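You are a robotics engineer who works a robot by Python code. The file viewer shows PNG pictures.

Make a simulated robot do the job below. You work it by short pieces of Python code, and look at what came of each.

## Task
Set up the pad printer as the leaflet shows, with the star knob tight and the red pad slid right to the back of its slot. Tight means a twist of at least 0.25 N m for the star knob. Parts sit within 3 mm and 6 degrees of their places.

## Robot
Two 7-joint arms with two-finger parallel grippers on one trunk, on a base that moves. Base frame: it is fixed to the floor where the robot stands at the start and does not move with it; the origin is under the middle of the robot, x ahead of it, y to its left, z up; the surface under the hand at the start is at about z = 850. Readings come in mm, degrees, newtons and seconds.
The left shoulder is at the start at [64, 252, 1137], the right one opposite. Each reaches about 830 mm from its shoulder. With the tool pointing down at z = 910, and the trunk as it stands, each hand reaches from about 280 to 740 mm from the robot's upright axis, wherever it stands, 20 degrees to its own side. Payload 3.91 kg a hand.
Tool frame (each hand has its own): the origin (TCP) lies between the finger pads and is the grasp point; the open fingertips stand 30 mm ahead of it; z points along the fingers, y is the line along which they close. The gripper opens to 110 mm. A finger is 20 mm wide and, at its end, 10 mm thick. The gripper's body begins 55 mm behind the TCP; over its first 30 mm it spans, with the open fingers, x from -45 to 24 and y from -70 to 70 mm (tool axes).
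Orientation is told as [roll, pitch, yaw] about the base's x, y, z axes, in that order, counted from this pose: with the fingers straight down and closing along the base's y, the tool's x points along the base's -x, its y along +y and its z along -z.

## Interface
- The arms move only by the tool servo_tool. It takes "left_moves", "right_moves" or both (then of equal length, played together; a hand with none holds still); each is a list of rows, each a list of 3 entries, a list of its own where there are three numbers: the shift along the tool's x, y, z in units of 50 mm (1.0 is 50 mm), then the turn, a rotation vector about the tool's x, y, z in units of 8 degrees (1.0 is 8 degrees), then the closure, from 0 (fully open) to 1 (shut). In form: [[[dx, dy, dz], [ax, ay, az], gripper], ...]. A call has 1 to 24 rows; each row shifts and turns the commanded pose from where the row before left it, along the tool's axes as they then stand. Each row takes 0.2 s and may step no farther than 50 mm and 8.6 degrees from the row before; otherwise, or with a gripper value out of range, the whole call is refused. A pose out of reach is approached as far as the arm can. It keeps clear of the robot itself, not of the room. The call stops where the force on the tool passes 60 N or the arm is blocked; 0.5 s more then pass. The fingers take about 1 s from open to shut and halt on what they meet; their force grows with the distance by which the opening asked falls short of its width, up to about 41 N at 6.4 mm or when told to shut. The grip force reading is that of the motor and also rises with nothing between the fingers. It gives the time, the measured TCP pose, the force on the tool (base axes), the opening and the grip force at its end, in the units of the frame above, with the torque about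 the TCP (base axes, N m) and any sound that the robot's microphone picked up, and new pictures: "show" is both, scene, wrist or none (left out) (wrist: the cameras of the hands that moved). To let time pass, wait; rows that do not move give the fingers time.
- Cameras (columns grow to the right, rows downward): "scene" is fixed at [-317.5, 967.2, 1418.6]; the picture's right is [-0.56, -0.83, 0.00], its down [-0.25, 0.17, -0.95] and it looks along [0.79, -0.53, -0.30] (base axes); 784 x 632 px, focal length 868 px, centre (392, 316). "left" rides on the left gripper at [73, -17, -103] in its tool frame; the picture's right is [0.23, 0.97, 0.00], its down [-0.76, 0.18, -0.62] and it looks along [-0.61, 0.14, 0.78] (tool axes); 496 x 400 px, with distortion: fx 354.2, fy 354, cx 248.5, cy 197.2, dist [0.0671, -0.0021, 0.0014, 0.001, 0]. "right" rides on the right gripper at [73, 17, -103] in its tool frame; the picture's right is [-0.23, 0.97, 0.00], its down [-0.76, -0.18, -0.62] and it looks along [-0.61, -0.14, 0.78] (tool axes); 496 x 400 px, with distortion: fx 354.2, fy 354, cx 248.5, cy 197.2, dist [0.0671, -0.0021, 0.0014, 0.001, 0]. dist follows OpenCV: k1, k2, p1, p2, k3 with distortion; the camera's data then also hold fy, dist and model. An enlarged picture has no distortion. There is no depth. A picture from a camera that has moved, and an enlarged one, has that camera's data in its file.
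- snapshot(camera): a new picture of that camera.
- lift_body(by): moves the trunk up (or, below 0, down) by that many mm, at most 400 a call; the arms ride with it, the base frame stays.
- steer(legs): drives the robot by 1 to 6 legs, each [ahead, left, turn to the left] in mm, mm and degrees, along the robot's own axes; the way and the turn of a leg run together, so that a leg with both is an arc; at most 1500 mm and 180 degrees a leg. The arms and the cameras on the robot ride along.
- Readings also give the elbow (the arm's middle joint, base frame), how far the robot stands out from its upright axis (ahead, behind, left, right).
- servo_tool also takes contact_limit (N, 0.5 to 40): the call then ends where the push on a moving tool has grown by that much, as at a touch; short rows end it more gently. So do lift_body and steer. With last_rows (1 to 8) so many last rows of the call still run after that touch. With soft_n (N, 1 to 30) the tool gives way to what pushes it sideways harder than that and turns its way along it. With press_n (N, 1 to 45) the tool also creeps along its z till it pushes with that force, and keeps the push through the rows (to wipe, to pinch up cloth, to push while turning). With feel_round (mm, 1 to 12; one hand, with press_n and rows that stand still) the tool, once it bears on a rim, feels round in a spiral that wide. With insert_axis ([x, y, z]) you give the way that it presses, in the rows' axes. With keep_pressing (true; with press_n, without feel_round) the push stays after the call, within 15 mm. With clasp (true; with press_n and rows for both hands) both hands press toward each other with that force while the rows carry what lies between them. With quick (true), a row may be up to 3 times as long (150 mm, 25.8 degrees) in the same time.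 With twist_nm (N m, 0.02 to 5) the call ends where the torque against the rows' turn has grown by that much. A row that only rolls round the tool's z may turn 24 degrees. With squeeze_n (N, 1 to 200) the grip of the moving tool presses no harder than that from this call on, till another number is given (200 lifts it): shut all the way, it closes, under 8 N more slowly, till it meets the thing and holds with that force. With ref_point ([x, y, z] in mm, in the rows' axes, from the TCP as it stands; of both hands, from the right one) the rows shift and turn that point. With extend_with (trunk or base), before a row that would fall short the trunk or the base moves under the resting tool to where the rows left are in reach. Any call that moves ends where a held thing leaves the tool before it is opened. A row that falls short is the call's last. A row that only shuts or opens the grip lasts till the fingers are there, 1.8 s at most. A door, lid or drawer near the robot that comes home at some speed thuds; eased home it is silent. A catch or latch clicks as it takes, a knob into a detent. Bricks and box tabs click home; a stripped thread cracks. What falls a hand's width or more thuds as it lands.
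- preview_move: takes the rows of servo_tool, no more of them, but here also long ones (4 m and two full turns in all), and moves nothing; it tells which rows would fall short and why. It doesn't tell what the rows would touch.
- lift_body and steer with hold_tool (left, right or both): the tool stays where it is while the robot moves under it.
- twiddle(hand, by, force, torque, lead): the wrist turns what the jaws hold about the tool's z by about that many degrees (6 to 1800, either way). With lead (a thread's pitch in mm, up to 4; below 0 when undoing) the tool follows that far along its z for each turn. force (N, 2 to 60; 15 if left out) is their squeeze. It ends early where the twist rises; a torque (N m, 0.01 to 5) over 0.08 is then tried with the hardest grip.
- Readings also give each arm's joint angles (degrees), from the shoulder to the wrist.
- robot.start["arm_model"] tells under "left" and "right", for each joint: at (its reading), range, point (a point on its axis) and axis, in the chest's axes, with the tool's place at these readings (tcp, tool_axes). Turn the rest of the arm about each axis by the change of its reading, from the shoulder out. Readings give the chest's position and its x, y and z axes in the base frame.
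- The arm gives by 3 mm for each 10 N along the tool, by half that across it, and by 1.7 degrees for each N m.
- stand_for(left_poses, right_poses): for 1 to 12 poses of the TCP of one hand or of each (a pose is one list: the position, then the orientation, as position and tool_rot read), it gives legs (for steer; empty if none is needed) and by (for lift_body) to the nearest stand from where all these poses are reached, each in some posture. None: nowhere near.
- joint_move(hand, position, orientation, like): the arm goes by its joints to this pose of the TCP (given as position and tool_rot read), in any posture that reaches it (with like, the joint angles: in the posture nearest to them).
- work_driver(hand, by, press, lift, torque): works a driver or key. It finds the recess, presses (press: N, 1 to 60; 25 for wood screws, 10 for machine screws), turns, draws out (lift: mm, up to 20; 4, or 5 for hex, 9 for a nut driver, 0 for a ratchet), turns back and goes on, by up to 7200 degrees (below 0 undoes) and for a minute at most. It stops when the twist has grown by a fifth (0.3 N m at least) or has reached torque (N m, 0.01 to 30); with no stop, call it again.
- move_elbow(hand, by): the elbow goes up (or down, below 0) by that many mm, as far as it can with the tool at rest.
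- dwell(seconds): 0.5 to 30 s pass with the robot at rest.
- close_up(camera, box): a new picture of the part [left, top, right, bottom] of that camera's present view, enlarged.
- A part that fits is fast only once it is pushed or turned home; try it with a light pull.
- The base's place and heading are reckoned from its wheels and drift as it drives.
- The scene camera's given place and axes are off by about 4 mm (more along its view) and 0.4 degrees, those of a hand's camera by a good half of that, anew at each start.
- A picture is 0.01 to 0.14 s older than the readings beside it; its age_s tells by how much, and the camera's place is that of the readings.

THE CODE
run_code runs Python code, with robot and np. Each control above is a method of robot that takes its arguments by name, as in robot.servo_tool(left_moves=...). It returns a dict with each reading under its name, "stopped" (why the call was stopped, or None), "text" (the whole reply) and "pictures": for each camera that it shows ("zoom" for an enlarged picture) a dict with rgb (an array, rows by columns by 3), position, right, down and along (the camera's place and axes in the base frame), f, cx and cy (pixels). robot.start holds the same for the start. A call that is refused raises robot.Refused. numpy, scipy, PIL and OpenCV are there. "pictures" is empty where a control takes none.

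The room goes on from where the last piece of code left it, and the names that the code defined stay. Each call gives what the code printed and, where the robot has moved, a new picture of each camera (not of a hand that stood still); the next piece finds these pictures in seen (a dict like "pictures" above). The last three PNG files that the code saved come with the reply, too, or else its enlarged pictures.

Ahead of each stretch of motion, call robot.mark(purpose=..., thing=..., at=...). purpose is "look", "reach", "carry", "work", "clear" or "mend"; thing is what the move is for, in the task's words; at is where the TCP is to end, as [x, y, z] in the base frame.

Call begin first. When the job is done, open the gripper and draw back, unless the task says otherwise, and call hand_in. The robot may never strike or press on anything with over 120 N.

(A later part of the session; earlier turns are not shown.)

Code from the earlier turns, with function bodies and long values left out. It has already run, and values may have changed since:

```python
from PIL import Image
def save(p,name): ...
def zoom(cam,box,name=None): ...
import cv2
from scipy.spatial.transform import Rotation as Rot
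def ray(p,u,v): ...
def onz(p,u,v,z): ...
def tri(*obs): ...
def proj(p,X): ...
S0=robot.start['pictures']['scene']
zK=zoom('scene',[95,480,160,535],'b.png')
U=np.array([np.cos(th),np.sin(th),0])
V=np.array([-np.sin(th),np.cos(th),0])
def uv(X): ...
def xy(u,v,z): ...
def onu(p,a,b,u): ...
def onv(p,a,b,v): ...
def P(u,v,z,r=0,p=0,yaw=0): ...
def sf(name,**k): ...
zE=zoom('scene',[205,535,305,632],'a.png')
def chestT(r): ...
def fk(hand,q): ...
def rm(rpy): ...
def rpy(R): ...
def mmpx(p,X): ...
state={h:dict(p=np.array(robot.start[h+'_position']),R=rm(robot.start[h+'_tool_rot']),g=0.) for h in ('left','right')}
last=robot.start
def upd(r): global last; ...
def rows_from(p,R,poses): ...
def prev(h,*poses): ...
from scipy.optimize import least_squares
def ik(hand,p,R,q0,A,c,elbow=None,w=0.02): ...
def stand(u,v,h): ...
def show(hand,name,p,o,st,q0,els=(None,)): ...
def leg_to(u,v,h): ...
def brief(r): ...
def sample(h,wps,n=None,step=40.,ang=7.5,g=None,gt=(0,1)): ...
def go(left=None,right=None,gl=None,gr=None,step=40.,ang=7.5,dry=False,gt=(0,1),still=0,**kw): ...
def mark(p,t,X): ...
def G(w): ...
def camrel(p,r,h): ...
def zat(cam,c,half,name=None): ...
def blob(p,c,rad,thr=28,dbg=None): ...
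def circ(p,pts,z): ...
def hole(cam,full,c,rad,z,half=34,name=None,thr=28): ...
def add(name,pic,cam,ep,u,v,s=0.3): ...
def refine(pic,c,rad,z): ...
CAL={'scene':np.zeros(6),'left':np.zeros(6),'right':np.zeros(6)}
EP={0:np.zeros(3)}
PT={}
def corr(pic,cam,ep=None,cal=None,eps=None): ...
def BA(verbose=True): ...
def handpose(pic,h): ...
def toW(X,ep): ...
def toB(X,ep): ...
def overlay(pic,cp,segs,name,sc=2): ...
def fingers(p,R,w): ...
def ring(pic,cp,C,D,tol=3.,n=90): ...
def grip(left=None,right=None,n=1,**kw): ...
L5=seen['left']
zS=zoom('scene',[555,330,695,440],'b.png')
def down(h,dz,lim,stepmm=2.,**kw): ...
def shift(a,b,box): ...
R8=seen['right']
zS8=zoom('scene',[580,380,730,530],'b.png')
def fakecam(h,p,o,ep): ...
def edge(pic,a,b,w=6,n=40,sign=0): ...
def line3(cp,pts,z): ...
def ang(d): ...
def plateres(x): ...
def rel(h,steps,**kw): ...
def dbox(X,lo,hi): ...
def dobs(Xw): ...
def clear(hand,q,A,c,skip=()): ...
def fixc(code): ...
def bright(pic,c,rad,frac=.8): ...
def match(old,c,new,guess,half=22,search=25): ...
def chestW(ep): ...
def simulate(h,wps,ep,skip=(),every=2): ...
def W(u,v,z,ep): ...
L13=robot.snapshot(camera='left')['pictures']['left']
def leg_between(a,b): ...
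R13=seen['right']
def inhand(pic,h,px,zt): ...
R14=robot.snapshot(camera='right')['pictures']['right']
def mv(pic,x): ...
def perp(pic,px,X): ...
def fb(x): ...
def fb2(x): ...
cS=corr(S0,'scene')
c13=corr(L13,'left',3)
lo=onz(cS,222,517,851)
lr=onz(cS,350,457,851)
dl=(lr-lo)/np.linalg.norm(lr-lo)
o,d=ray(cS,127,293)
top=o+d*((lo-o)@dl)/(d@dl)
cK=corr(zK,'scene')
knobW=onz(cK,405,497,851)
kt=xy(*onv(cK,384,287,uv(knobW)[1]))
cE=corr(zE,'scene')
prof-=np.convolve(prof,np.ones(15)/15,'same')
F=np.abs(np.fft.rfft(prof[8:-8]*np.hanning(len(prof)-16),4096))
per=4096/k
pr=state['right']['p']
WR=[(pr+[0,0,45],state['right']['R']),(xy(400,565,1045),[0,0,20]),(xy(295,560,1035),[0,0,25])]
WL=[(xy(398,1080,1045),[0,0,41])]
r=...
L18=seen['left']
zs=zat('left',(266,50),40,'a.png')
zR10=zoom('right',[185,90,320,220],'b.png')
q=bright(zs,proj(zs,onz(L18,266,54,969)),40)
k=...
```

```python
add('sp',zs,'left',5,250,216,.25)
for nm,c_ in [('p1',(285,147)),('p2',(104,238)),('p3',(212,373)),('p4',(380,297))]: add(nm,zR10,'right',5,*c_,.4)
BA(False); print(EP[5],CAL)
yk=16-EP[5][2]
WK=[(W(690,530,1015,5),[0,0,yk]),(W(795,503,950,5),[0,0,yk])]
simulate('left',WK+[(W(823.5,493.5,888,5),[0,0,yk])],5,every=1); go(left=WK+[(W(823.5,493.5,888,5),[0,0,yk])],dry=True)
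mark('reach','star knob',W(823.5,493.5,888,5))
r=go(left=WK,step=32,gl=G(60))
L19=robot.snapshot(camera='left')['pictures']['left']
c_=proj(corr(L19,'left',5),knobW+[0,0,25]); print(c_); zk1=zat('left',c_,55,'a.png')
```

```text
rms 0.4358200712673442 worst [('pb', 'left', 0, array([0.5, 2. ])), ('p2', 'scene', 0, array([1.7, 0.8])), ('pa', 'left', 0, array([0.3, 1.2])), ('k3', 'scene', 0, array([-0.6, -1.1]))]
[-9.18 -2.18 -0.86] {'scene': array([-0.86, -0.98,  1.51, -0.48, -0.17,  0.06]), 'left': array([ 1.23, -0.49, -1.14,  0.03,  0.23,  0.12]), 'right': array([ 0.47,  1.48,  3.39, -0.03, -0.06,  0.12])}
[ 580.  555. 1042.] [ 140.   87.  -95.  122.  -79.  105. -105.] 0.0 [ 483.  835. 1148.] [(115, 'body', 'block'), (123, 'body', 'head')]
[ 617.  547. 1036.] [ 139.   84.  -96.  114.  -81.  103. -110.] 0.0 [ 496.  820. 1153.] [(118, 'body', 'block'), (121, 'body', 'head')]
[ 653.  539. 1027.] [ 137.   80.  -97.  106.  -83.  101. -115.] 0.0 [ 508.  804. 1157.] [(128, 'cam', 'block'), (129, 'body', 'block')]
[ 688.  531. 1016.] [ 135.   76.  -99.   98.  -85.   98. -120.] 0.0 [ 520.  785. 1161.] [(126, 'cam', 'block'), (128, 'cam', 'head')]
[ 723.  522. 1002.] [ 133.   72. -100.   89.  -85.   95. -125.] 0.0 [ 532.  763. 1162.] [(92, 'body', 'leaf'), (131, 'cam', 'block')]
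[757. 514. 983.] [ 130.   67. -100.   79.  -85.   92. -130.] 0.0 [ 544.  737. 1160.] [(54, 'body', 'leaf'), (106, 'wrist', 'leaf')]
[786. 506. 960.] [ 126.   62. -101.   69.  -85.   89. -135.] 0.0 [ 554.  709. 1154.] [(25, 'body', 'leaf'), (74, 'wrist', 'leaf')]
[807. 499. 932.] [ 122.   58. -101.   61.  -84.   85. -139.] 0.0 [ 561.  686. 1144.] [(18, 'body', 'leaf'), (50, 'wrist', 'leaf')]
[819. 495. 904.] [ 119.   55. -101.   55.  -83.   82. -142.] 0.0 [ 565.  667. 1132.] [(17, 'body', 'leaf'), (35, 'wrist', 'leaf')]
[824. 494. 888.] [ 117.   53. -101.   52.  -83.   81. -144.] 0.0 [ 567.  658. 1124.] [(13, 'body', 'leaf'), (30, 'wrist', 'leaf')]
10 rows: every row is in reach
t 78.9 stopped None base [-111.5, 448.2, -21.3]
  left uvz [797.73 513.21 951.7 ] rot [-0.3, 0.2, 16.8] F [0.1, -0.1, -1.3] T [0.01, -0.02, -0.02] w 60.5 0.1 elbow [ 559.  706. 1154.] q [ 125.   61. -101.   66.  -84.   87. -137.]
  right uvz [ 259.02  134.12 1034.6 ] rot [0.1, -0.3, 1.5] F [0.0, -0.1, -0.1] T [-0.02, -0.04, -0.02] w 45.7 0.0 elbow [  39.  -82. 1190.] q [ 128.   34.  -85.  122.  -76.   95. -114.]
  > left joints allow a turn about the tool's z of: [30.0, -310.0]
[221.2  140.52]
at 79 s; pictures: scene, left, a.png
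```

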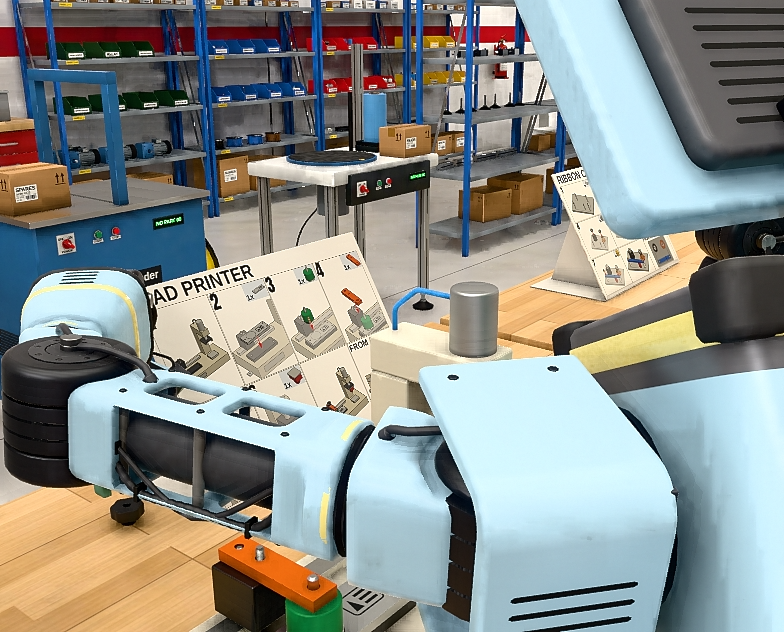

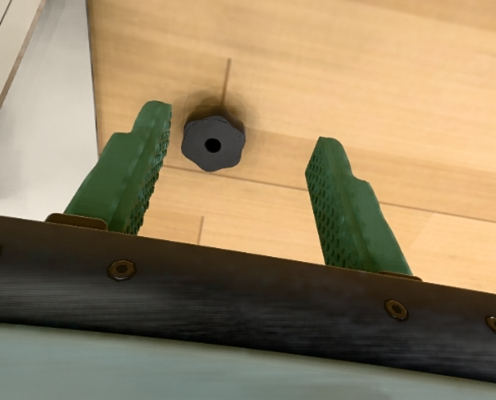

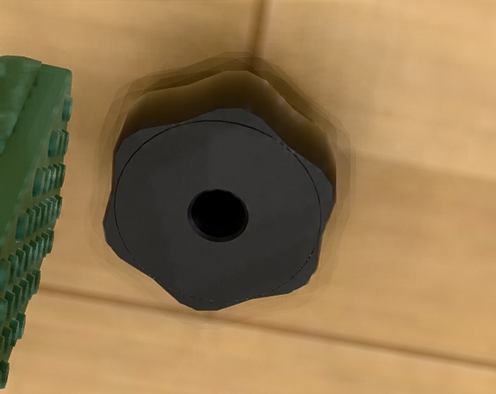

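```python
ck=corr(zk1,'left',5); c19=corr(L19,'left',5); cK=corr(zK,'scene'); cS=corr(S0,'scene')
t=tri((ck,218,215),(cK,384,287)); print(uv(t[0]),t[1]); kn=onz(ck,218,215,876.3); print(uv(kn))
for px in [(210,310),(310,285),(331,190),(107,232),(125,135)]:
    e=onz(ck,*px,876.3)-kn; print(round(ang(e),1),round(np.linalg.norm(e),1))
o,d1=ray(cS,222,517);_,d2=ray(cS,127,293); n=np.cross(d1,d2)
for px in [(38,5),(22,55),(2,105)]:
    c_,d=ray(c19,*px); print('edge',uv(c_+d*((o-c_)@n)/(d@n)))
print('stand',uv(onz(c19,86,2,853)),uv(onz(c19,98,148,853)))
ph,Rh=handpose(L19,'left'); off=np.array(last['left_position'])-ph; print(off)
Image.fromarray(cv2.resize(L19['rgb'][0:220,0:200],None,fx=4,fy=4,interpolation=cv2.INTER_CUBIC)).save('a.png')
```

```text
[830.47 489.13 871.28] [0.05, 0.05]
[827.47 489.11 876.3 ]
21.4 18.6
76.6 19.8
133.1 18.8
-51.0 18.5
-107.1 19.5
edge [825.53 317.   690.87]
edge [804.22 383.67 858.33]
edge [813.84 390.84 896.71]
stand [772.86 416.63 853.  ] [858.02 416.05 853.  ]
[ 0.09 -0.39 -0.75]
at 79 s; pictures: a.png
```

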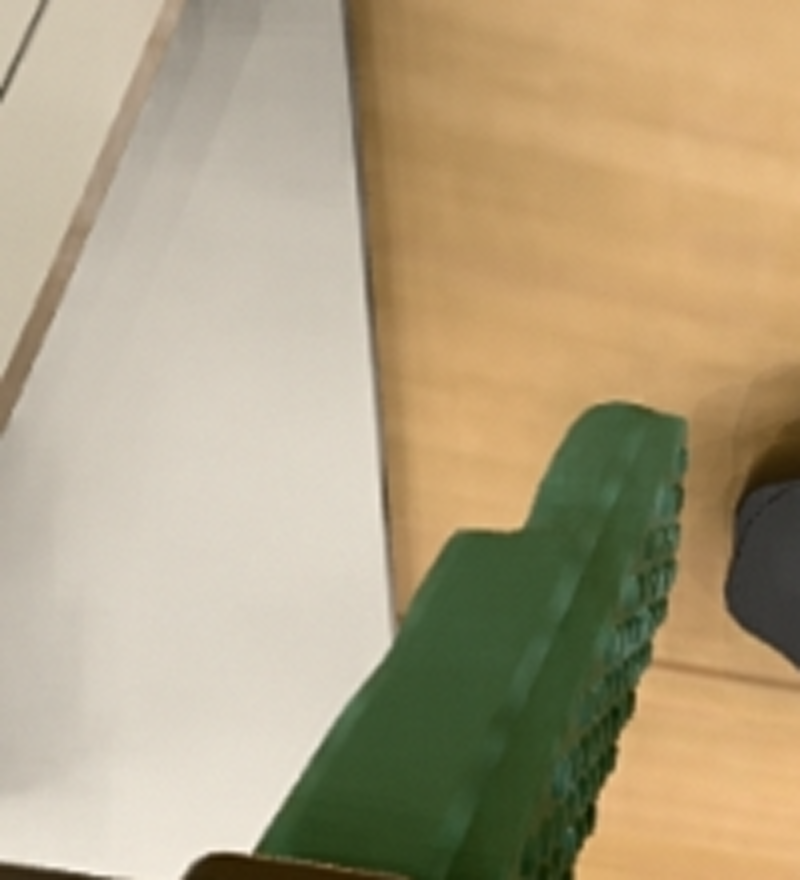

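```python
zB2=zoom('scene',[60,440,190,545],'b.png')
import glob,os
print(sorted(glob.glob('*.png'))[:5],len(glob.glob('*.png')))
# body box overlaid on the scene picture taken while the right hand held the bar over the stud
p,R=handpose(R14,'right'); p=toW(p,4)+xy(3,0,-2)
def boxsegs(p,R,hw,z0=-55,z1=-85):
    c_=[(-45,-hw),(24,-hw),(24,hw),(-45,hw),(-45,-hw)]
    return [[p+R@np.array([x,y,z]) for x,y in c_] for z in (z0,z1)]
p2,R2_=handpose(R13,'right'); p2=toW(p2,4)
p3,R3_=handpose(R8,'right'); p3=toW(p3,2)
overlay(zS8,corr(zS8,'scene'),boxsegs(p3,R3_,61),'a.png',sc=1)
p4,R4_=handpose(L5,'left'); p4=toW(p4,1)
overlay(zS,corr(zS,'scene'),boxsegs(p4,R4_,61),'c.png',sc=1)
```

```text
['a.png', 'b.png', 'c.png'] 3
at 79 s; pictures: b.png, a.png, c.png
```

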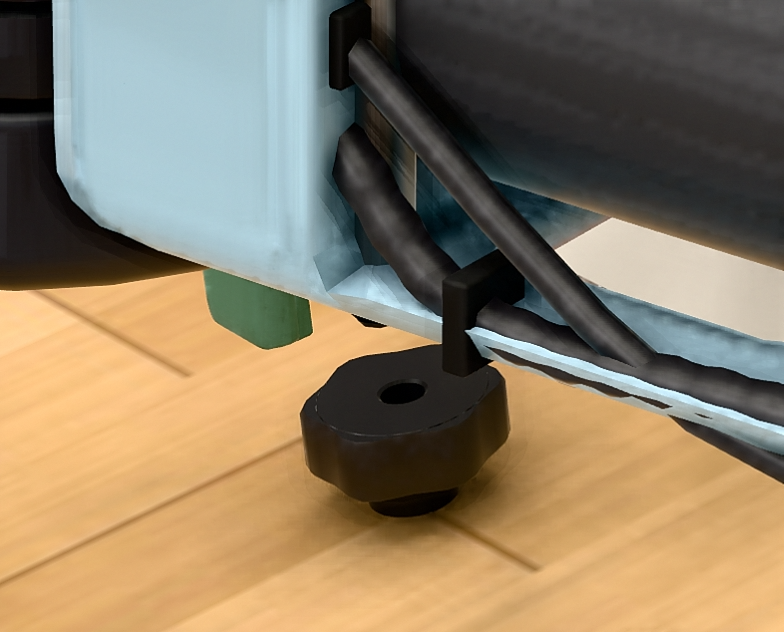

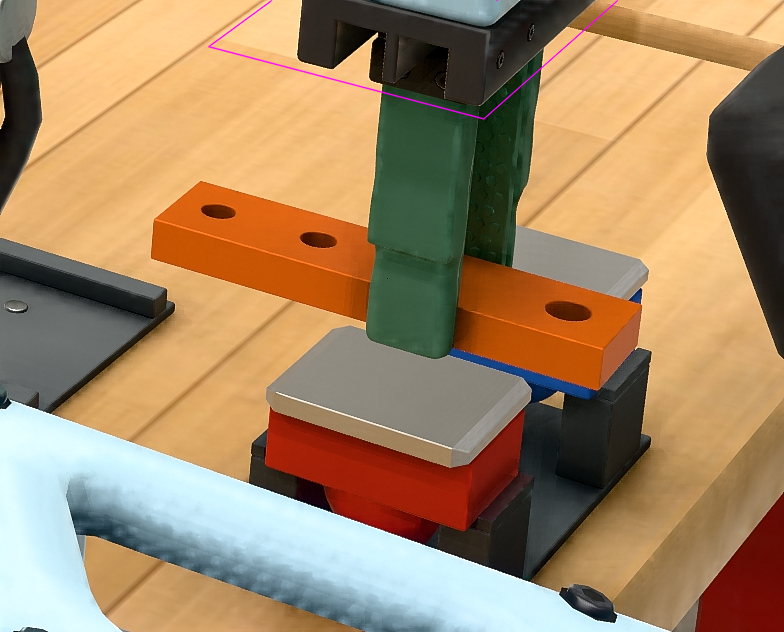

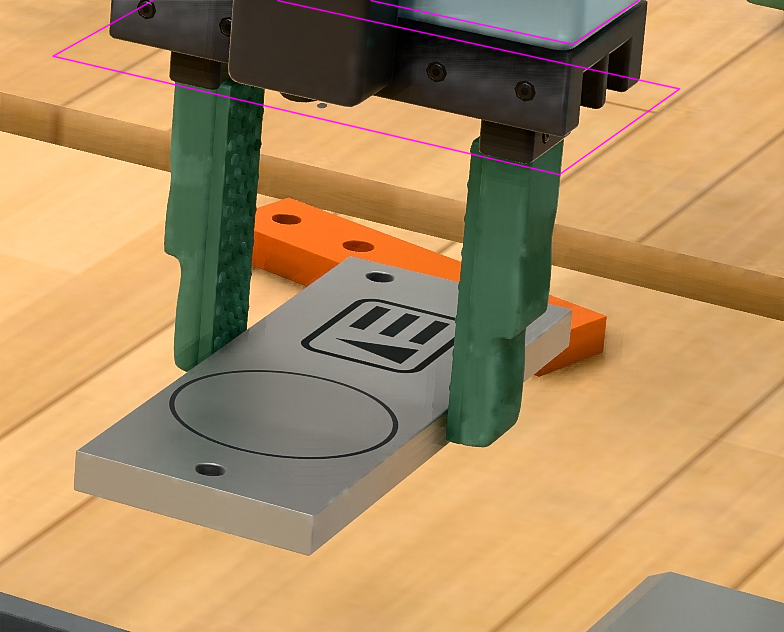

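```python
g=W(828.7,489.6,887.5,5)
mark('reach','star knob',g)
r=go(left=[(g+[0,0,30]-4*U+2*V,[0,0,17]),(g,[0,0,17])],step=15,gl=G(56),still=1)
L20=robot.snapshot(camera='left')['pictures']['left']; zk2=zoom('left',[170,80,320,210],'a.png')
```

```text
t 80.6 stopped None base [-111.5, 448.2, -21.3]
  left uvz [830.35 503.55 887.6 ] rot [-0.1, -0.1, 16.9] F [0.0, 0.3, 0.5] T [-0.01, 0.01, 0.0] w 56.3 0.1 elbow [ 568.  660. 1124.] q [ 116.   52. -101.   50.  -83.   81. -145.]
  right uvz [ 259.02  134.12 1034.5 ] rot [0.1, -0.3, 1.5] F [0.5, -0.4, 0.5] T [0.0, -0.01, -0.02] w 45.7 0.0 elbow [  39.  -82. 1190.] q [ 128.   34.  -85.  122.  -76.   94. -114.]
  > left joints allow a turn about the tool's z of: [20.0, -320.0]
at 81 s; pictures: scene, left, a.png
```

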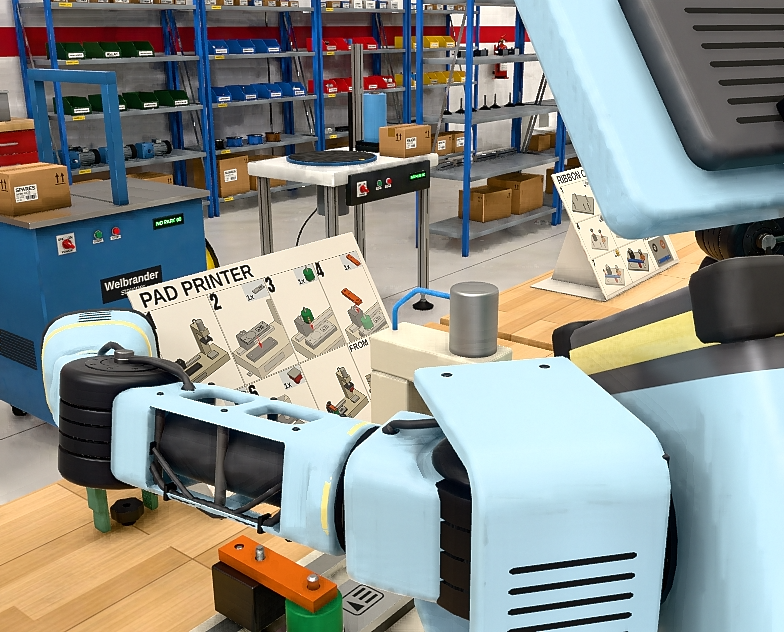

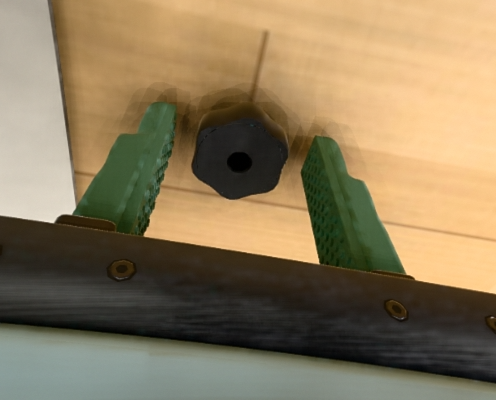

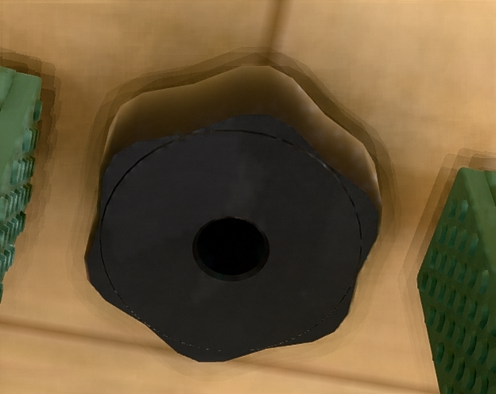

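```python
ck2=corr(zk2,'left',5); ph,Rh=handpose(L20,'left'); phW=toW(ph,5); print(uv(phW),np.array(last['left_position'])-ph)
r1=[(115,200),(130,160),(165,130),(215,120),(265,134),(305,170),(322,212),(312,255)]
r2=[(101,240),(118,190),(160,148),(235,130),(300,150),(345,195),(361,245),(345,305)]
for z_ in (871,873,875,877):
    a=circ(ck,r1,z_);b=circ(ck2,r2,z_); print(z_,round(a[1],2),round(b[1],2),uv(onz(ck,218,215,z_)),uv(onz(ck2,231,248,z_)),inhand(zk2,'left',(231,248),phW[2]-z_))
print(uv(tri((ck2,231,248),(cK,384,287))[0]))
zz=zoom('scene',[70,470,180,550]); overlay(zz,corr(zz,'scene'),[[toW(X,5) for X in s_] for s_ in fingers(ph,Rh,56.3)],'a.png',sc=1)
```

```text
[828.5  491.12 888.26] [-0.25  0.56 -0.66]
871 34.26 34.83 [830.59 489.1  871.  ] [830.97 489.72 871.  ] [-2.49 -1.29 17.26]
873 33.89 34.25 [829.42 489.1  873.  ] [829.69 489.52 873.  ] [-1.22 -1.53 15.26]
875 33.52 33.67 [828.24 489.11 875.  ] [828.4  489.33 875.  ] [ 0.05 -1.77 13.26]
877 33.15 33.1 [827.06 489.11 877.  ] [827.12 489.13 877.  ] [ 1.32 -2.02 11.26]
[830.33 489.51 871.64]
at 81 s; pictures: a.png
```

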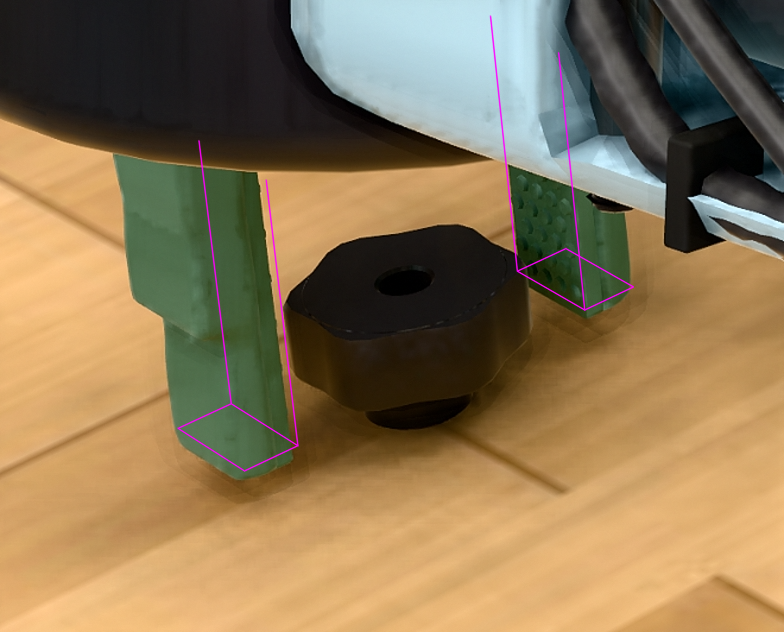

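```python
mark('reach','star knob',state['left']['p'])
r=rel('left',[(-1.3*V,None,G(46)),([0,0,0],None,1.)],squeeze_n=35)
zk3=zoom('left',[170,80,320,210],'a.png')
pl=state['left']['p']
WK=[(pl+[0,0,45]-8*U+6*V,state['left']['R']),(W(740,530,1005,5),[0,0,30]),(W(600,562,1040,5),[0,0,55]),(W(509.6,564.6,1030,5),[0,0,75])]
simulate('left',WK+[(W(509.6,564.6,1005,5),[0,0,75])],5,every=2); go(left=WK+[(W(509.6,564.6,1005,5),[0,0,75])],dry=True)
```

```text
t 81.5 stopped None base [-111.6, 448.2, -21.3]
  left uvz [830.33 501.25 887.5 ] rot [0.3, -0.4, 16.8] F [-0.1, 0.4, 0.3] T [-0.01, -0.02, 0.0] w 39.1 26.4 elbow [ 566.  662. 1124.] q [ 116.   52. -101.   50.  -83.   80. -144.]
  right uvz [ 258.93  134.15 1034.5 ] rot [0.1, -0.3, 1.5] F [0.0, 0.0, -0.4] T [-0.01, 0.03, -0.01] w 45.7 0.0 elbow [  39.  -82. 1190.] q [ 128.   34.  -85.  122.  -76.   94. -114.]
  > left joints allow a turn about the tool's z of: [20.0, -320.0]
[827. 491. 907.] [ 119.   53. -101.   52.  -84.   83. -144.] 0.0 [ 567.  656. 1131.] [(13, 'body', 'leaf'), (30, 'wrist', 'leaf')]
[795. 508. 969.] [ 127.   61. -100.   66.  -85.   90. -131.] 0.0 [ 556.  704. 1156.] [(32, 'body', 'leaf'), (75, 'wrist', 'leaf')]
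[ 732.  532. 1008.] [ 133.   72.  -99.   87.  -86.   96. -113.] 0.0 [ 532.  764. 1162.] [(91, 'body', 'leaf'), (134, 'cam', 'head')]
[ 661.  551. 1032.] [137.  81. -96. 105. -84. 102. -90.] 0.0 [ 505.  809. 1156.] [(111, 'cam', 'head'), (117, 'cam', 'col')]
[ 589.  563. 1040.] [139.  88. -94. 121. -80. 105. -68.] 0.0 [ 480.  839. 1145.] [(107, 'cam', 'head'), (112, 'cam', 'col')]
[ 515.  565. 1034.] [141.  92. -93. 136. -75. 105. -42.] 0.0 [ 463.  856. 1137.] [(95, 'cam', 'head'), (102, 'cam', 'cyl')]
[ 510.  565. 1005.] [138.  94. -96. 138. -80. 101. -38.] 0.0 [ 457.  862. 1131.] [(78, 'body', 'block'), (89, 'cam', 'head')]
13 rows: every row is in reach
at 82 s; pictures: scene, left, a.png
```

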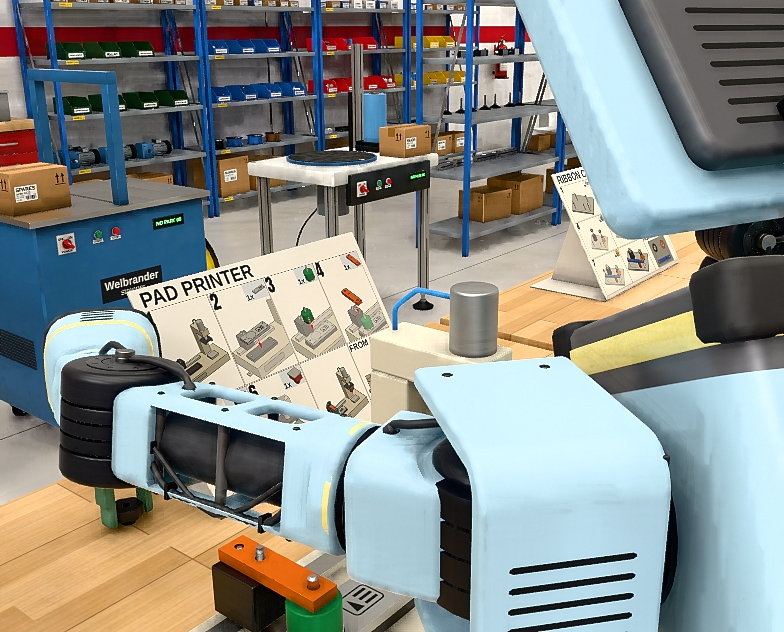

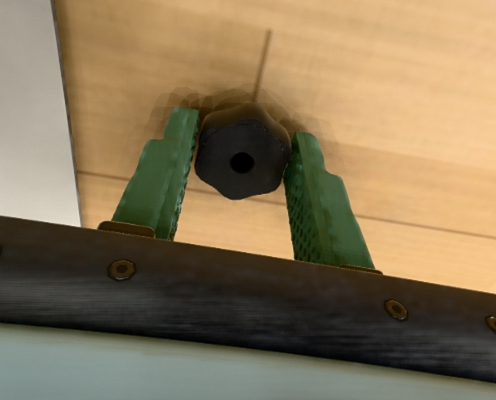

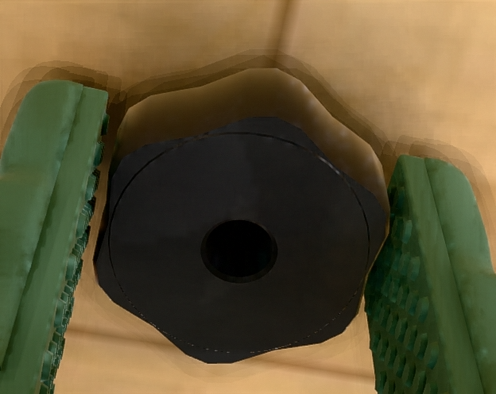

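```python
L21=seen['left']; im=L21['rgb'].copy(); cupP=xy(444.2,564.8,978.7)
cols=[(255,0,0),(0,0,255),(255,0,255),(0,255,255)]
for i,(u_,v_,z_,y_) in enumerate([(509.6,564.6,1030,50),(509.6,564.6,1030,75),(509.6,564.6,1030,108),(530,580,1035,60)]):
    cp=fakecam('left',W(u_,v_,z_,5),[0,0,y_],5)
    for nm,X in [('c',cupP),('s',PT['st']),('p',PT['sp']),('k1',PT['k1']),('k2',PT['k2'])]:
        a=tuple(int(x) for x in proj(cp,X)); cv2.circle(im,a,2,cols[i],-1); cv2.putText(im,nm,a,0,.4,cols[i],1)
Image.fromarray(cv2.resize(im,None,fx=2,fy=2)).save('a.png')
```

```text
at 82 s; pictures: a.png
```

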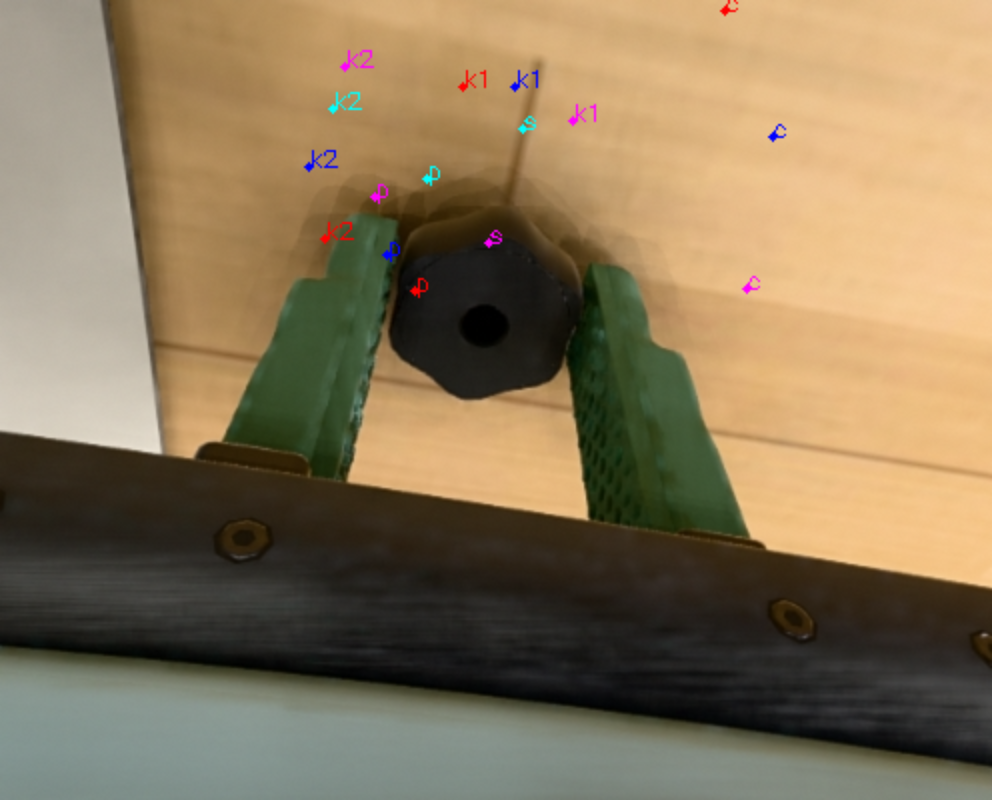

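```python
WK=[(pl+[0,0,45]-8*U+6*V,state['left']['R']),(W(740,535,1005,5),[0,0,38]),(W(600,572,1040,5),[0,0,80]),(W(511,573,1031,5),[0,0,106])]
go(left=WK,dry=True)
mark('carry','star knob',W(509.6,564.6,1015,5))
r=go(left=WK,step=30,ang=7.5,still=1)
L22=robot.snapshot(camera='left')['pictures']['left']; zk4=zoom('left',[170,80,320,210],'a.png'); zk5=zoom('left',[165,55,290,135],'b.png'); zk6=zoom('left',[330,85,420,165],'c.png')
```

```text
15 rows: every row is in reach
t 85.1 stopped None base [-111.5, 448.1, -21.3]
  left uvz [ 512.34  578.18 1031.6 ] rot [0.0, 0.0, 106.5] F [0.6, -0.3, 0.6] T [-0.01, -0.01, 0.01] w 38.6 32.6 elbow [ 452.  869. 1132.] q [138.  94. -89. 137. -75. 105.  -7.]
  right uvz [ 258.93  134.15 1034.6 ] rot [0.1, -0.3, 1.5] F [0.2, -1.2, 0.0] T [0.01, 0.0, 0.0] w 45.7 0.1 elbow [  42.  -83. 1191.] q [ 129.   34.  -85.  122.  -76.   95. -113.]
  > left joints allow a turn about the tool's z of: [160.0, -180.0]
at 85 s; pictures: scene, left, a.png, b.png, c.png
```

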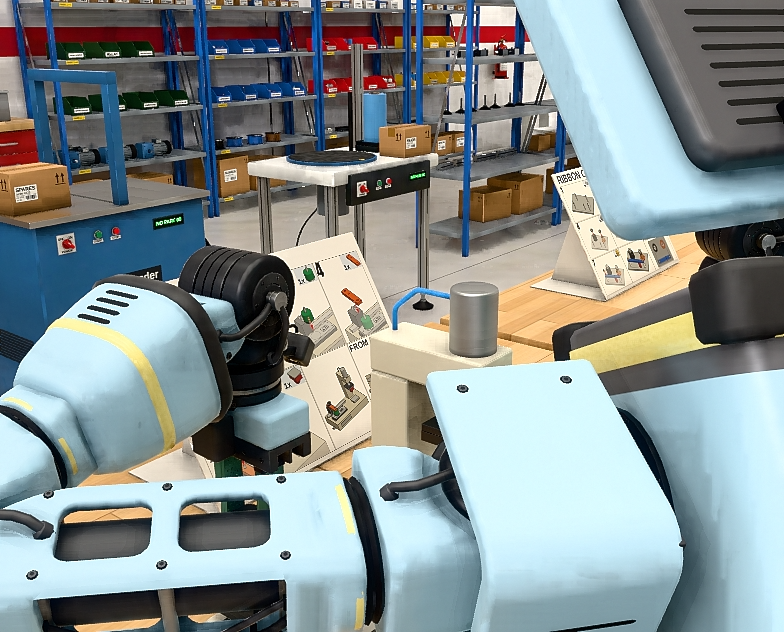

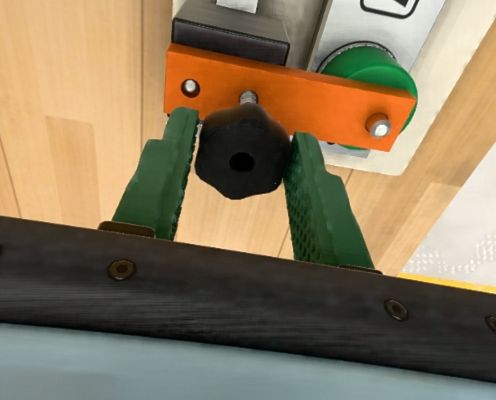

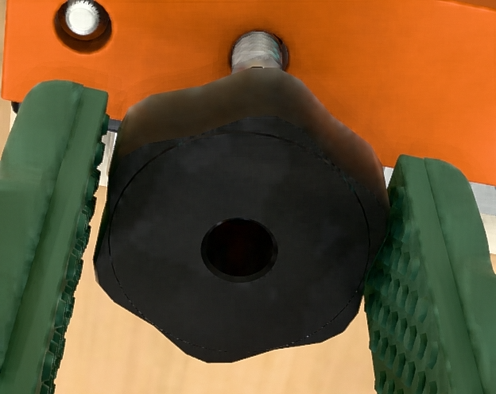

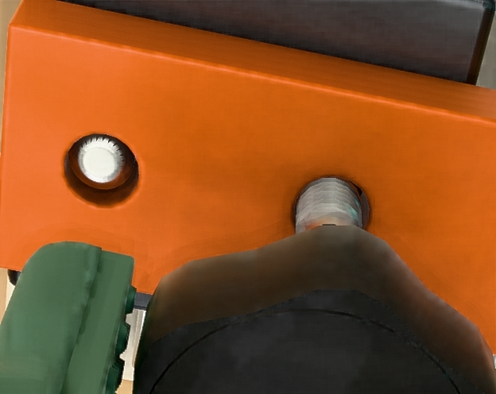

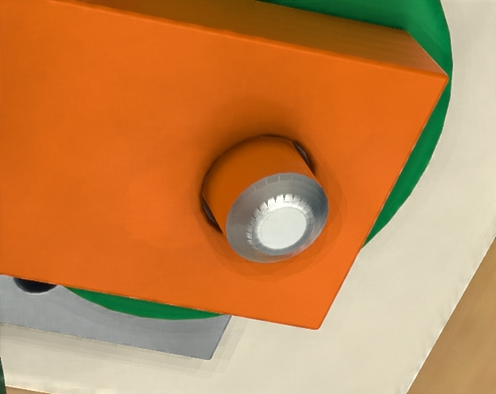

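```python
ph,Rh=handpose(L22,'left'); phW=toW(ph,5); print(uv(phW),np.array(last['left_position'])-ph)
c4,c5,c6=[corr(z_,'left',5) for z_ in (zk4,zk5,zk6)]
for dz in (-2,0,2):
    sp_=onz(c5,100,159,PT['sp'][2]+dz); cp_=onz(c6,281,226,978.7+dz); hs_=onz(c5,331,212,969.3+dz); e=(cp_-sp_)[:2]
    print(dz,uv(sp_),uv(cp_),np.linalg.norm(e),'stud hole',uv(hs_),'stud by pin',uv(sp_-28*np.array([np.cos(np.radians(17.3)),np.sin(np.radians(17.3)),0])))
for zt in (12,13,14): print(zt,inhand(zk4,'left',(239,249),zt),uv(onz(c4,239,249,phW[2]-zt)))
r3_=[(109,242),(126,191),(168,149),(243,131),(308,151),(353,196),(369,246)]
for zt in (12,13,14): print(zt,circ(c4,r3_,phW[2]-zt)[1])
```

```text
[ 510.38  573.15 1032.01] [ 1.81 -1.5  -0.41]
-2 [538.12 567.49 966.83] [442.12 569.13 976.7 ] 96.01637157113203 stud hole [509.12 568.73 967.3 ] stud by pin [510.12 567.83 966.83]
0 [537.95 566.67 968.83] [443.14 568.24 978.7 ] 94.81779358007799 stud hole [509.28 567.9  969.3 ] stud by pin [509.95 567.01 968.83]
2 [537.77 565.85 970.83] [444.16 567.35 980.7 ] 93.61924396965651 stud hole [509.45 567.06 971.3 ] stud by pin [509.77 566.19 970.83]
12 [ 0.94 -0.91 12.  ] [ 511.25  572.18 1020.01]
13 [ 0.3  -0.78 13.  ] [ 511.14  572.82 1019.01]
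14 [-0.33 -0.64 14.  ] [ 511.04  573.46 1018.01]
12 32.698451891027915
13 32.981375146765146
14 33.26429840253748
at 85 s; pictures: none, as the robot has not moved
```

```python
def dB5(u,v,z): return Rot.from_euler('z',-EP[5][2],degrees=True).apply(xy(u,v,z))
p0=state['left']['p'].copy()
mark('carry','star knob',p0+dB5(-1.4,-6.5,-13))
r=rel('left',[(dB5(-.7,-3.3,-2.5),),(dB5(-.7,-3.2,-4),),([0,0,-1.5],),([0,0,0],)]); print(uv(state['left']['p']-p0))
zk7=zoom('left',[165,55,290,135],'b.png'); zk8=zoom('left',[330,100,420,180],'c.png'); zk9=zoom('left',[170,80,320,210],'a.png')
```

```text
t 86.0 stopped None base [-111.5, 448.1, -21.3]
  left uvz [ 511.02  572.82 1023.2 ] rot [0.1, 0.0, 106.4] F [0.2, 0.8, -0.8] T [0.0, 0.0, 0.0] w 38.6 32.5 elbow [ 457.  867. 1132.] q [136.  94. -90. 138. -76. 104.  -7.]
  right uvz [ 259.02  134.12 1034.5 ] rot [0.1, -0.3, 1.5] F [1.0, 0.3, 0.0] T [0.04, 0.0, -0.02] w 45.7 0.1 elbow [  42.  -83. 1191.] q [ 129.   34.  -85.  122.  -76.   95. -113.]
  > left joints allow a turn about the tool's z of: [160.0, -170.0]
[-1.32 -5.35 -8.4 ]
at 86 s; pictures: scene, left, b.png, c.png, a.png
```

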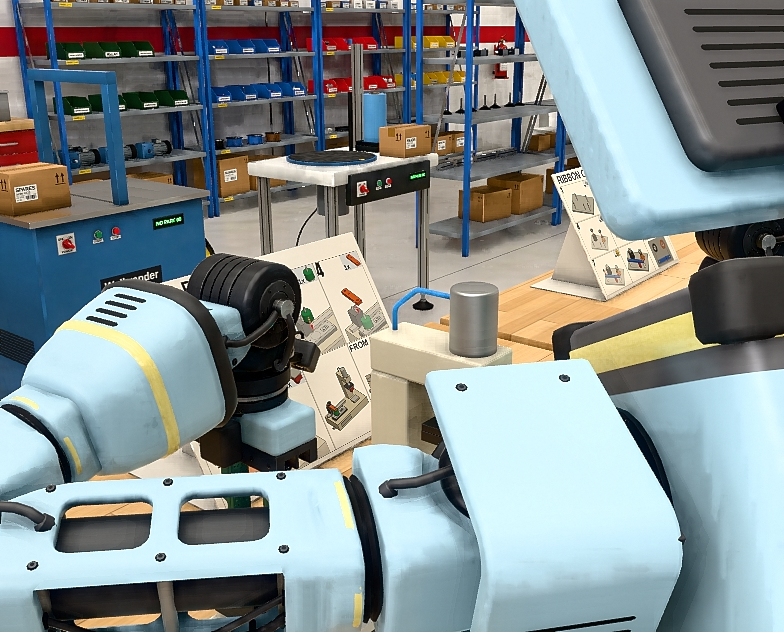

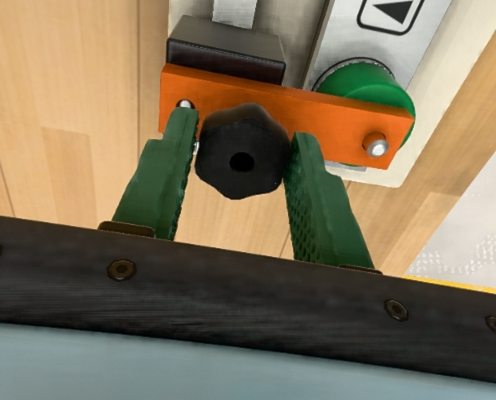

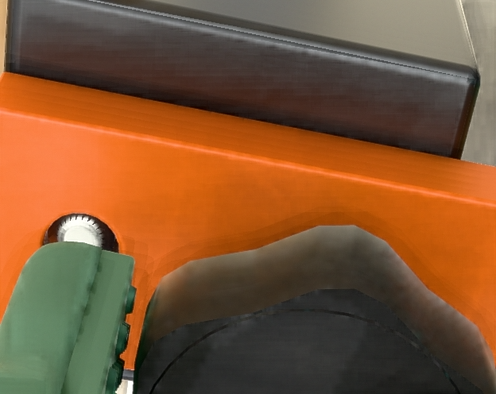

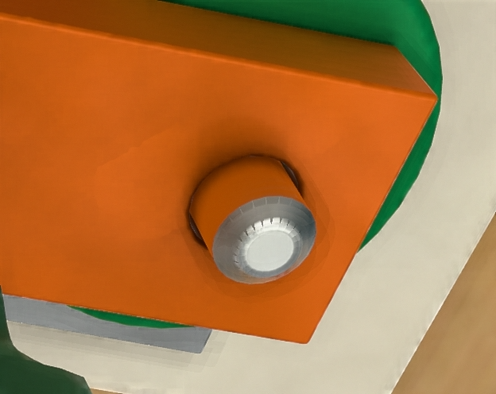

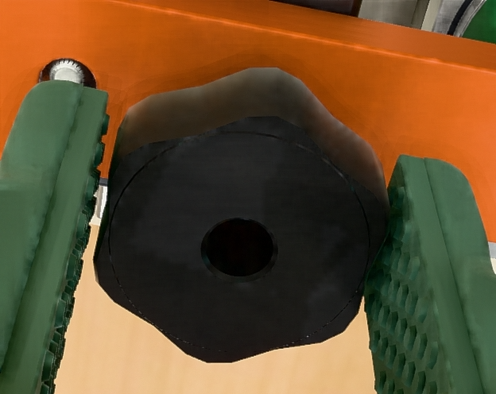

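```python
ph,Rh=handpose(zk7,'left'); phW=toW(ph,5)
c7,c8,c9=[corr(z_,'left',5) for z_ in (zk7,zk8,zk9)]
f=lambda dz:np.linalg.norm((onz(c7,79,240,PT['sp'][2]+dz)-onz(c8,269,248,978.7+dz))[:2])-93.7
from scipy.optimize import brentq
dz=brentq(f,-8,8); sp_=onz(c7,79,240,PT['sp'][2]+dz); cp_=onz(c8,269,248,978.7+dz); stud=sp_+(cp_-sp_)*28/93.7+xy(0,-.1,0)
kc=onz(c9,239,249,phW[2]-13); e=uv(stud-kc); print(dz,uv(stud),uv(kc),e,'gap',phW[2]-38-(PT['st'][2]+dz))
p0=state['left']['p'].copy()
if np.hypot(*e[:2])<2.5:
    r=rel('left',[(dB5(e[0],e[1],-.5),)]+[([0,0,-1.],)]*12,contact_limit=4); print(uv(state['left']['p']-p0))
    zk10=zoom('left',[150,40,420,220],'a.png')
```

```text
0.5662508915851904 [510.52 565.2  972.34] [ 511.    565.03 1009.77] [ -0.48   0.16 -37.42] gap 3.0445989720401485
t 89.1 stopped stopped in row 13 (left hand): the force on the tool changed by as much as was asked; the commanded pose now lies on the row's line, as far along as the tool got base [-111.5, 448.1, -21.3]
  left uvz [ 512.14  571.72 1014.5 ] rot [0.0, 0.0, 106.4] F [2.1, -2.3, 0.5] T [0.04, 0.0, 0.01] w 38.6 32.1 elbow [ 456.  870. 1133.] q [135.  94. -91. 138. -78. 102.  -7.]
  right uvz [ 259.22  133.74 1034.3 ] rot [0.2, -0.3, 1.5] F [-0.5, -0.1, 0.0] T [0.02, 0.04, 0.02] w 45.7 0.1 elbow [  42.  -83. 1191.] q [ 129.   34.  -85.  122.  -76.   95. -113.]
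  > left joints allow a turn about the tool's z of: [160.0, -180.0]
  > stopped in row 13 (left hand): the force on the tool changed by as much as was asked; the commanded pose now lies on the row's line, as far along as the tool got
[ 1.12 -1.1  -8.7 ]
at 89 s; pictures: scene, left, a.png
```

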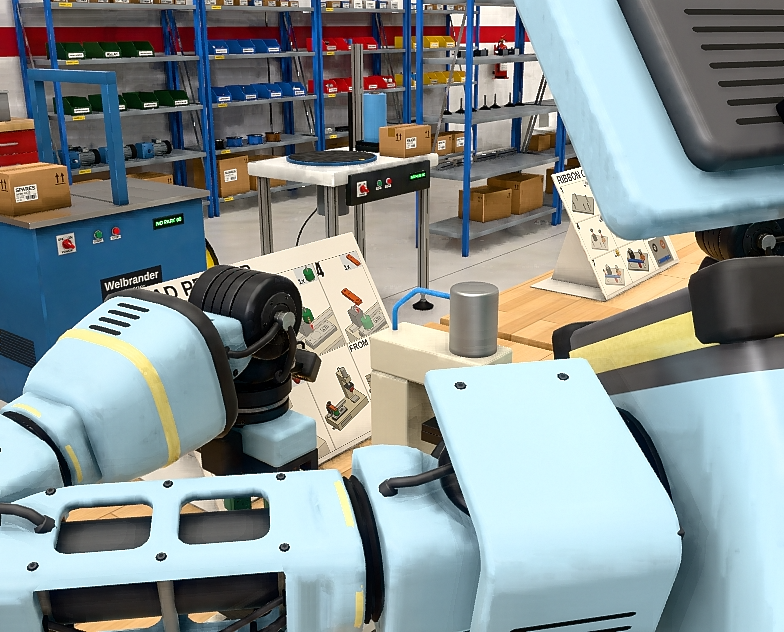

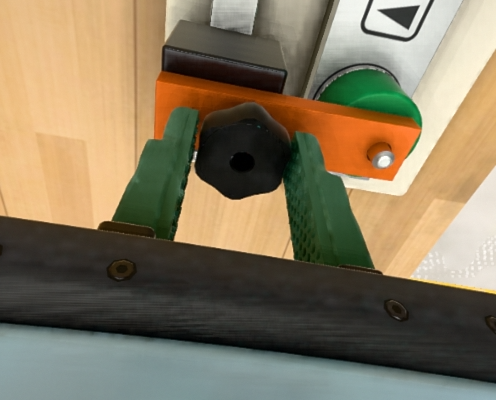

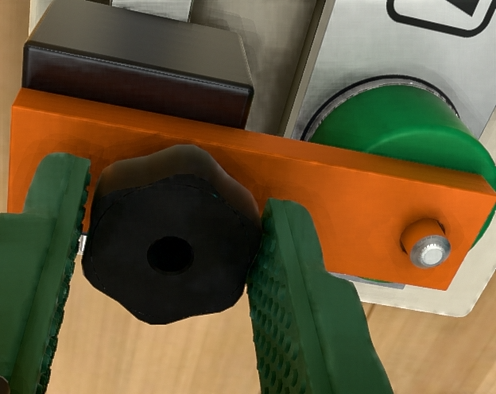

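```python
mark('work','star knob',state['left']['p']+[0,0,-6])
p0=state['left']['p'].copy()
r=upd(robot.twiddle(hand='left',by=540,force=15,torque=0.5,lead=1.25)); brief(r); print(uv(state['left']['p']-p0))
zk11=zoom('left',[150,40,420,220],'a.png')
```

```text
t 128.3 stopped None base [-111.5, 448.2, -21.3]
  left uvz [ 509.91  572.97 1011.6 ] rot [0.4, 0.2, 105.9] F [-0.5, -0.2, -0.2] T [-0.01, 0.02, -0.02] w 59.3 0.1 elbow [ 440.  874. 1168.] q [ 75.  98. -34. 138. -76.  95. -10.]
  right uvz [ 258.93  134.15 1034.5 ] rot [0.1, -0.3, 1.5] F [0.3, 0.0, -0.4] T [0.02, 0.02, 0.01] w 45.7 0.1 elbow [  44.  -81. 1190.] q [ 129.   34.  -84.  122.  -76.   95. -113.]
  > fingers rolled: 540.0
  > strokes: 5
[-2.22  1.25 -2.9 ]
at 128 s; pictures: scene, left, a.png
```

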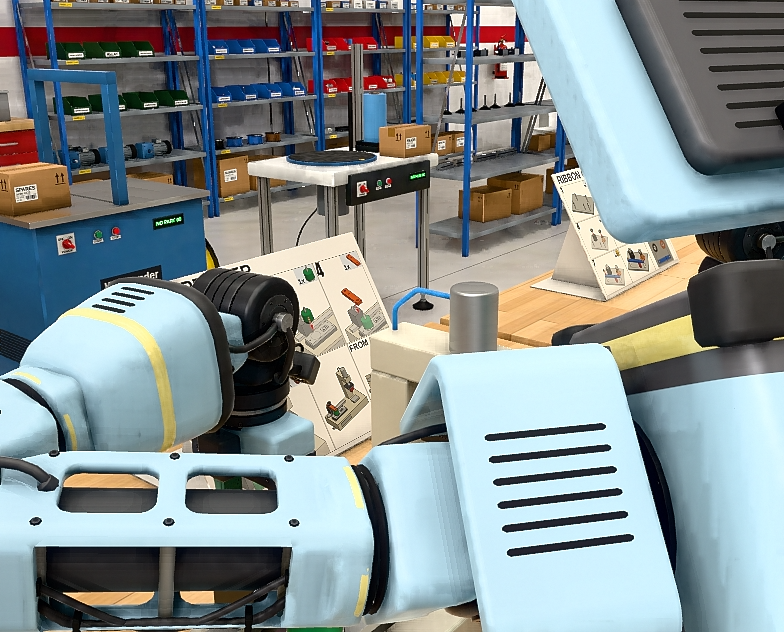

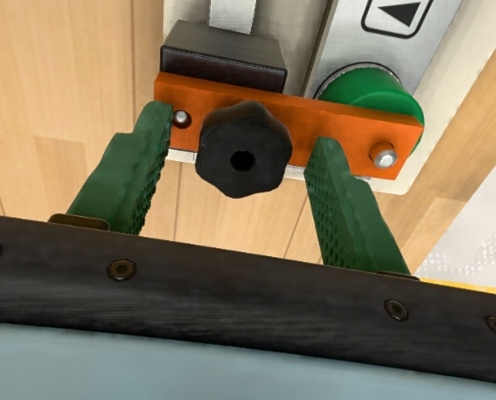

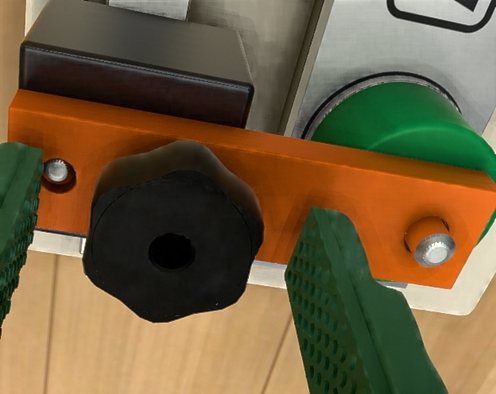

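```python
def knobz(pic,hole,cup,k1,k2):
    cp=corr(pic,'left',5)
    def f(x): 
        m=mv(cp,x); return np.r_[perp(m,cup,cupP)/.2,perp(m,k1,PT['k1'])/.4,perp(m,k2,PT['k2'])/.4,perp(m,hole,np.r_[PT['st'][:2],x[6]])/.2,x[:3]/2,x[3:6]/.2]
    s=least_squares(f,np.r_[np.zeros(6),1000]); return s.x.round(2),round(np.sqrt((s.fun**2).mean()),2)
for pic,g_ in ((zk10,[(170,254.5),(431,251),(252,88),(25,42)]),):
    print(knobz(pic,*g_))
g2=[match(zk10,c_,zk11,c_,half=h_,search=8) for c_,h_ in [((170,254.5),28),((431,251),16),((252,88),12),((25,42),12)]]; print(g2)
print(knobz(zk11,*[a[0] for a in g2]))
zkh=zat('left',(242,160),45,'a.png')
a=zkh['rgb'].astype(float); Image.fromarray(np.clip((a/255)**.5*255*1.3,0,255).astype(np.uint8)).save('a.png')
```

```text
(array([ -0.81,  -1.17,  -1.3 ,  -0.03,  -0.01,   0.09, 999.18]), np.float64(0.32))
[(array([171. , 251.5]), 0.9646126627922058), (array([436, 249]), 0.9668805003166199), (array([252,  86]), 0.9689444899559021), (array([21, 43]), 0.9775770306587219)]
(array([ -0.64,  -0.08,  -1.83,  -0.01,  -0.03,  -0.  , 997.49]), np.float64(0.28))
at 128 s; pictures: a.png
```

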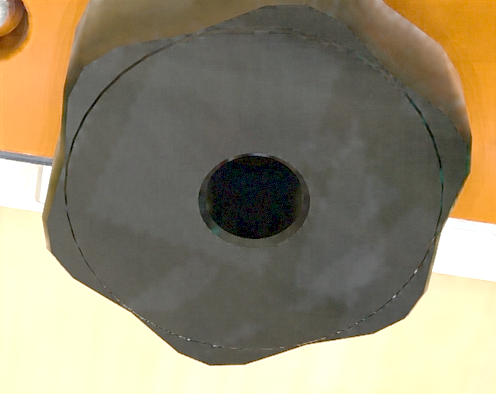

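```python
mark('work','star knob',state['left']['p']+[0,0,-3.5])
p0=state['left']['p'].copy()
r=upd(robot.twiddle(hand='left',by=1800,force=15,torque=0.5,lead=1.25)); brief(r); print(uv(state['left']['p']-p0))
zk12=zoom('left',[150,40,420,220],'a.png')
```

```text
t 201.5 stopped the twist at the wrist rose to the torque asked for base [-111.5, 448.2, -21.3]
  left uvz [ 511.52  573.71 1006.4 ] rot [0.0, 0.3, 63.3] F [0.5, 0.5, -0.2] T [-0.03, 0.02, 0.02] w 60.0 0.1 elbow [ 429.  872. 1216.] q [ 55. 106. -20. 138. -74.  85. -54.]
  right uvz [ 258.93  134.15 1034.5 ] rot [0.1, -0.3, 1.5] F [0.2, 0.3, -0.4] T [0.0, -0.02, 0.0] w 45.7 0.1 elbow [  44.  -81. 1190.] q [ 129.   34.  -84.  122.  -76.   95. -113.]
  > fingers rolled: 935.0
  > strokes: 8
  > stopped: the twist at the wrist rose to the torque asked for
[ 1.61  0.74 -5.2 ]
at 202 s; pictures: scene, left, a.png
```

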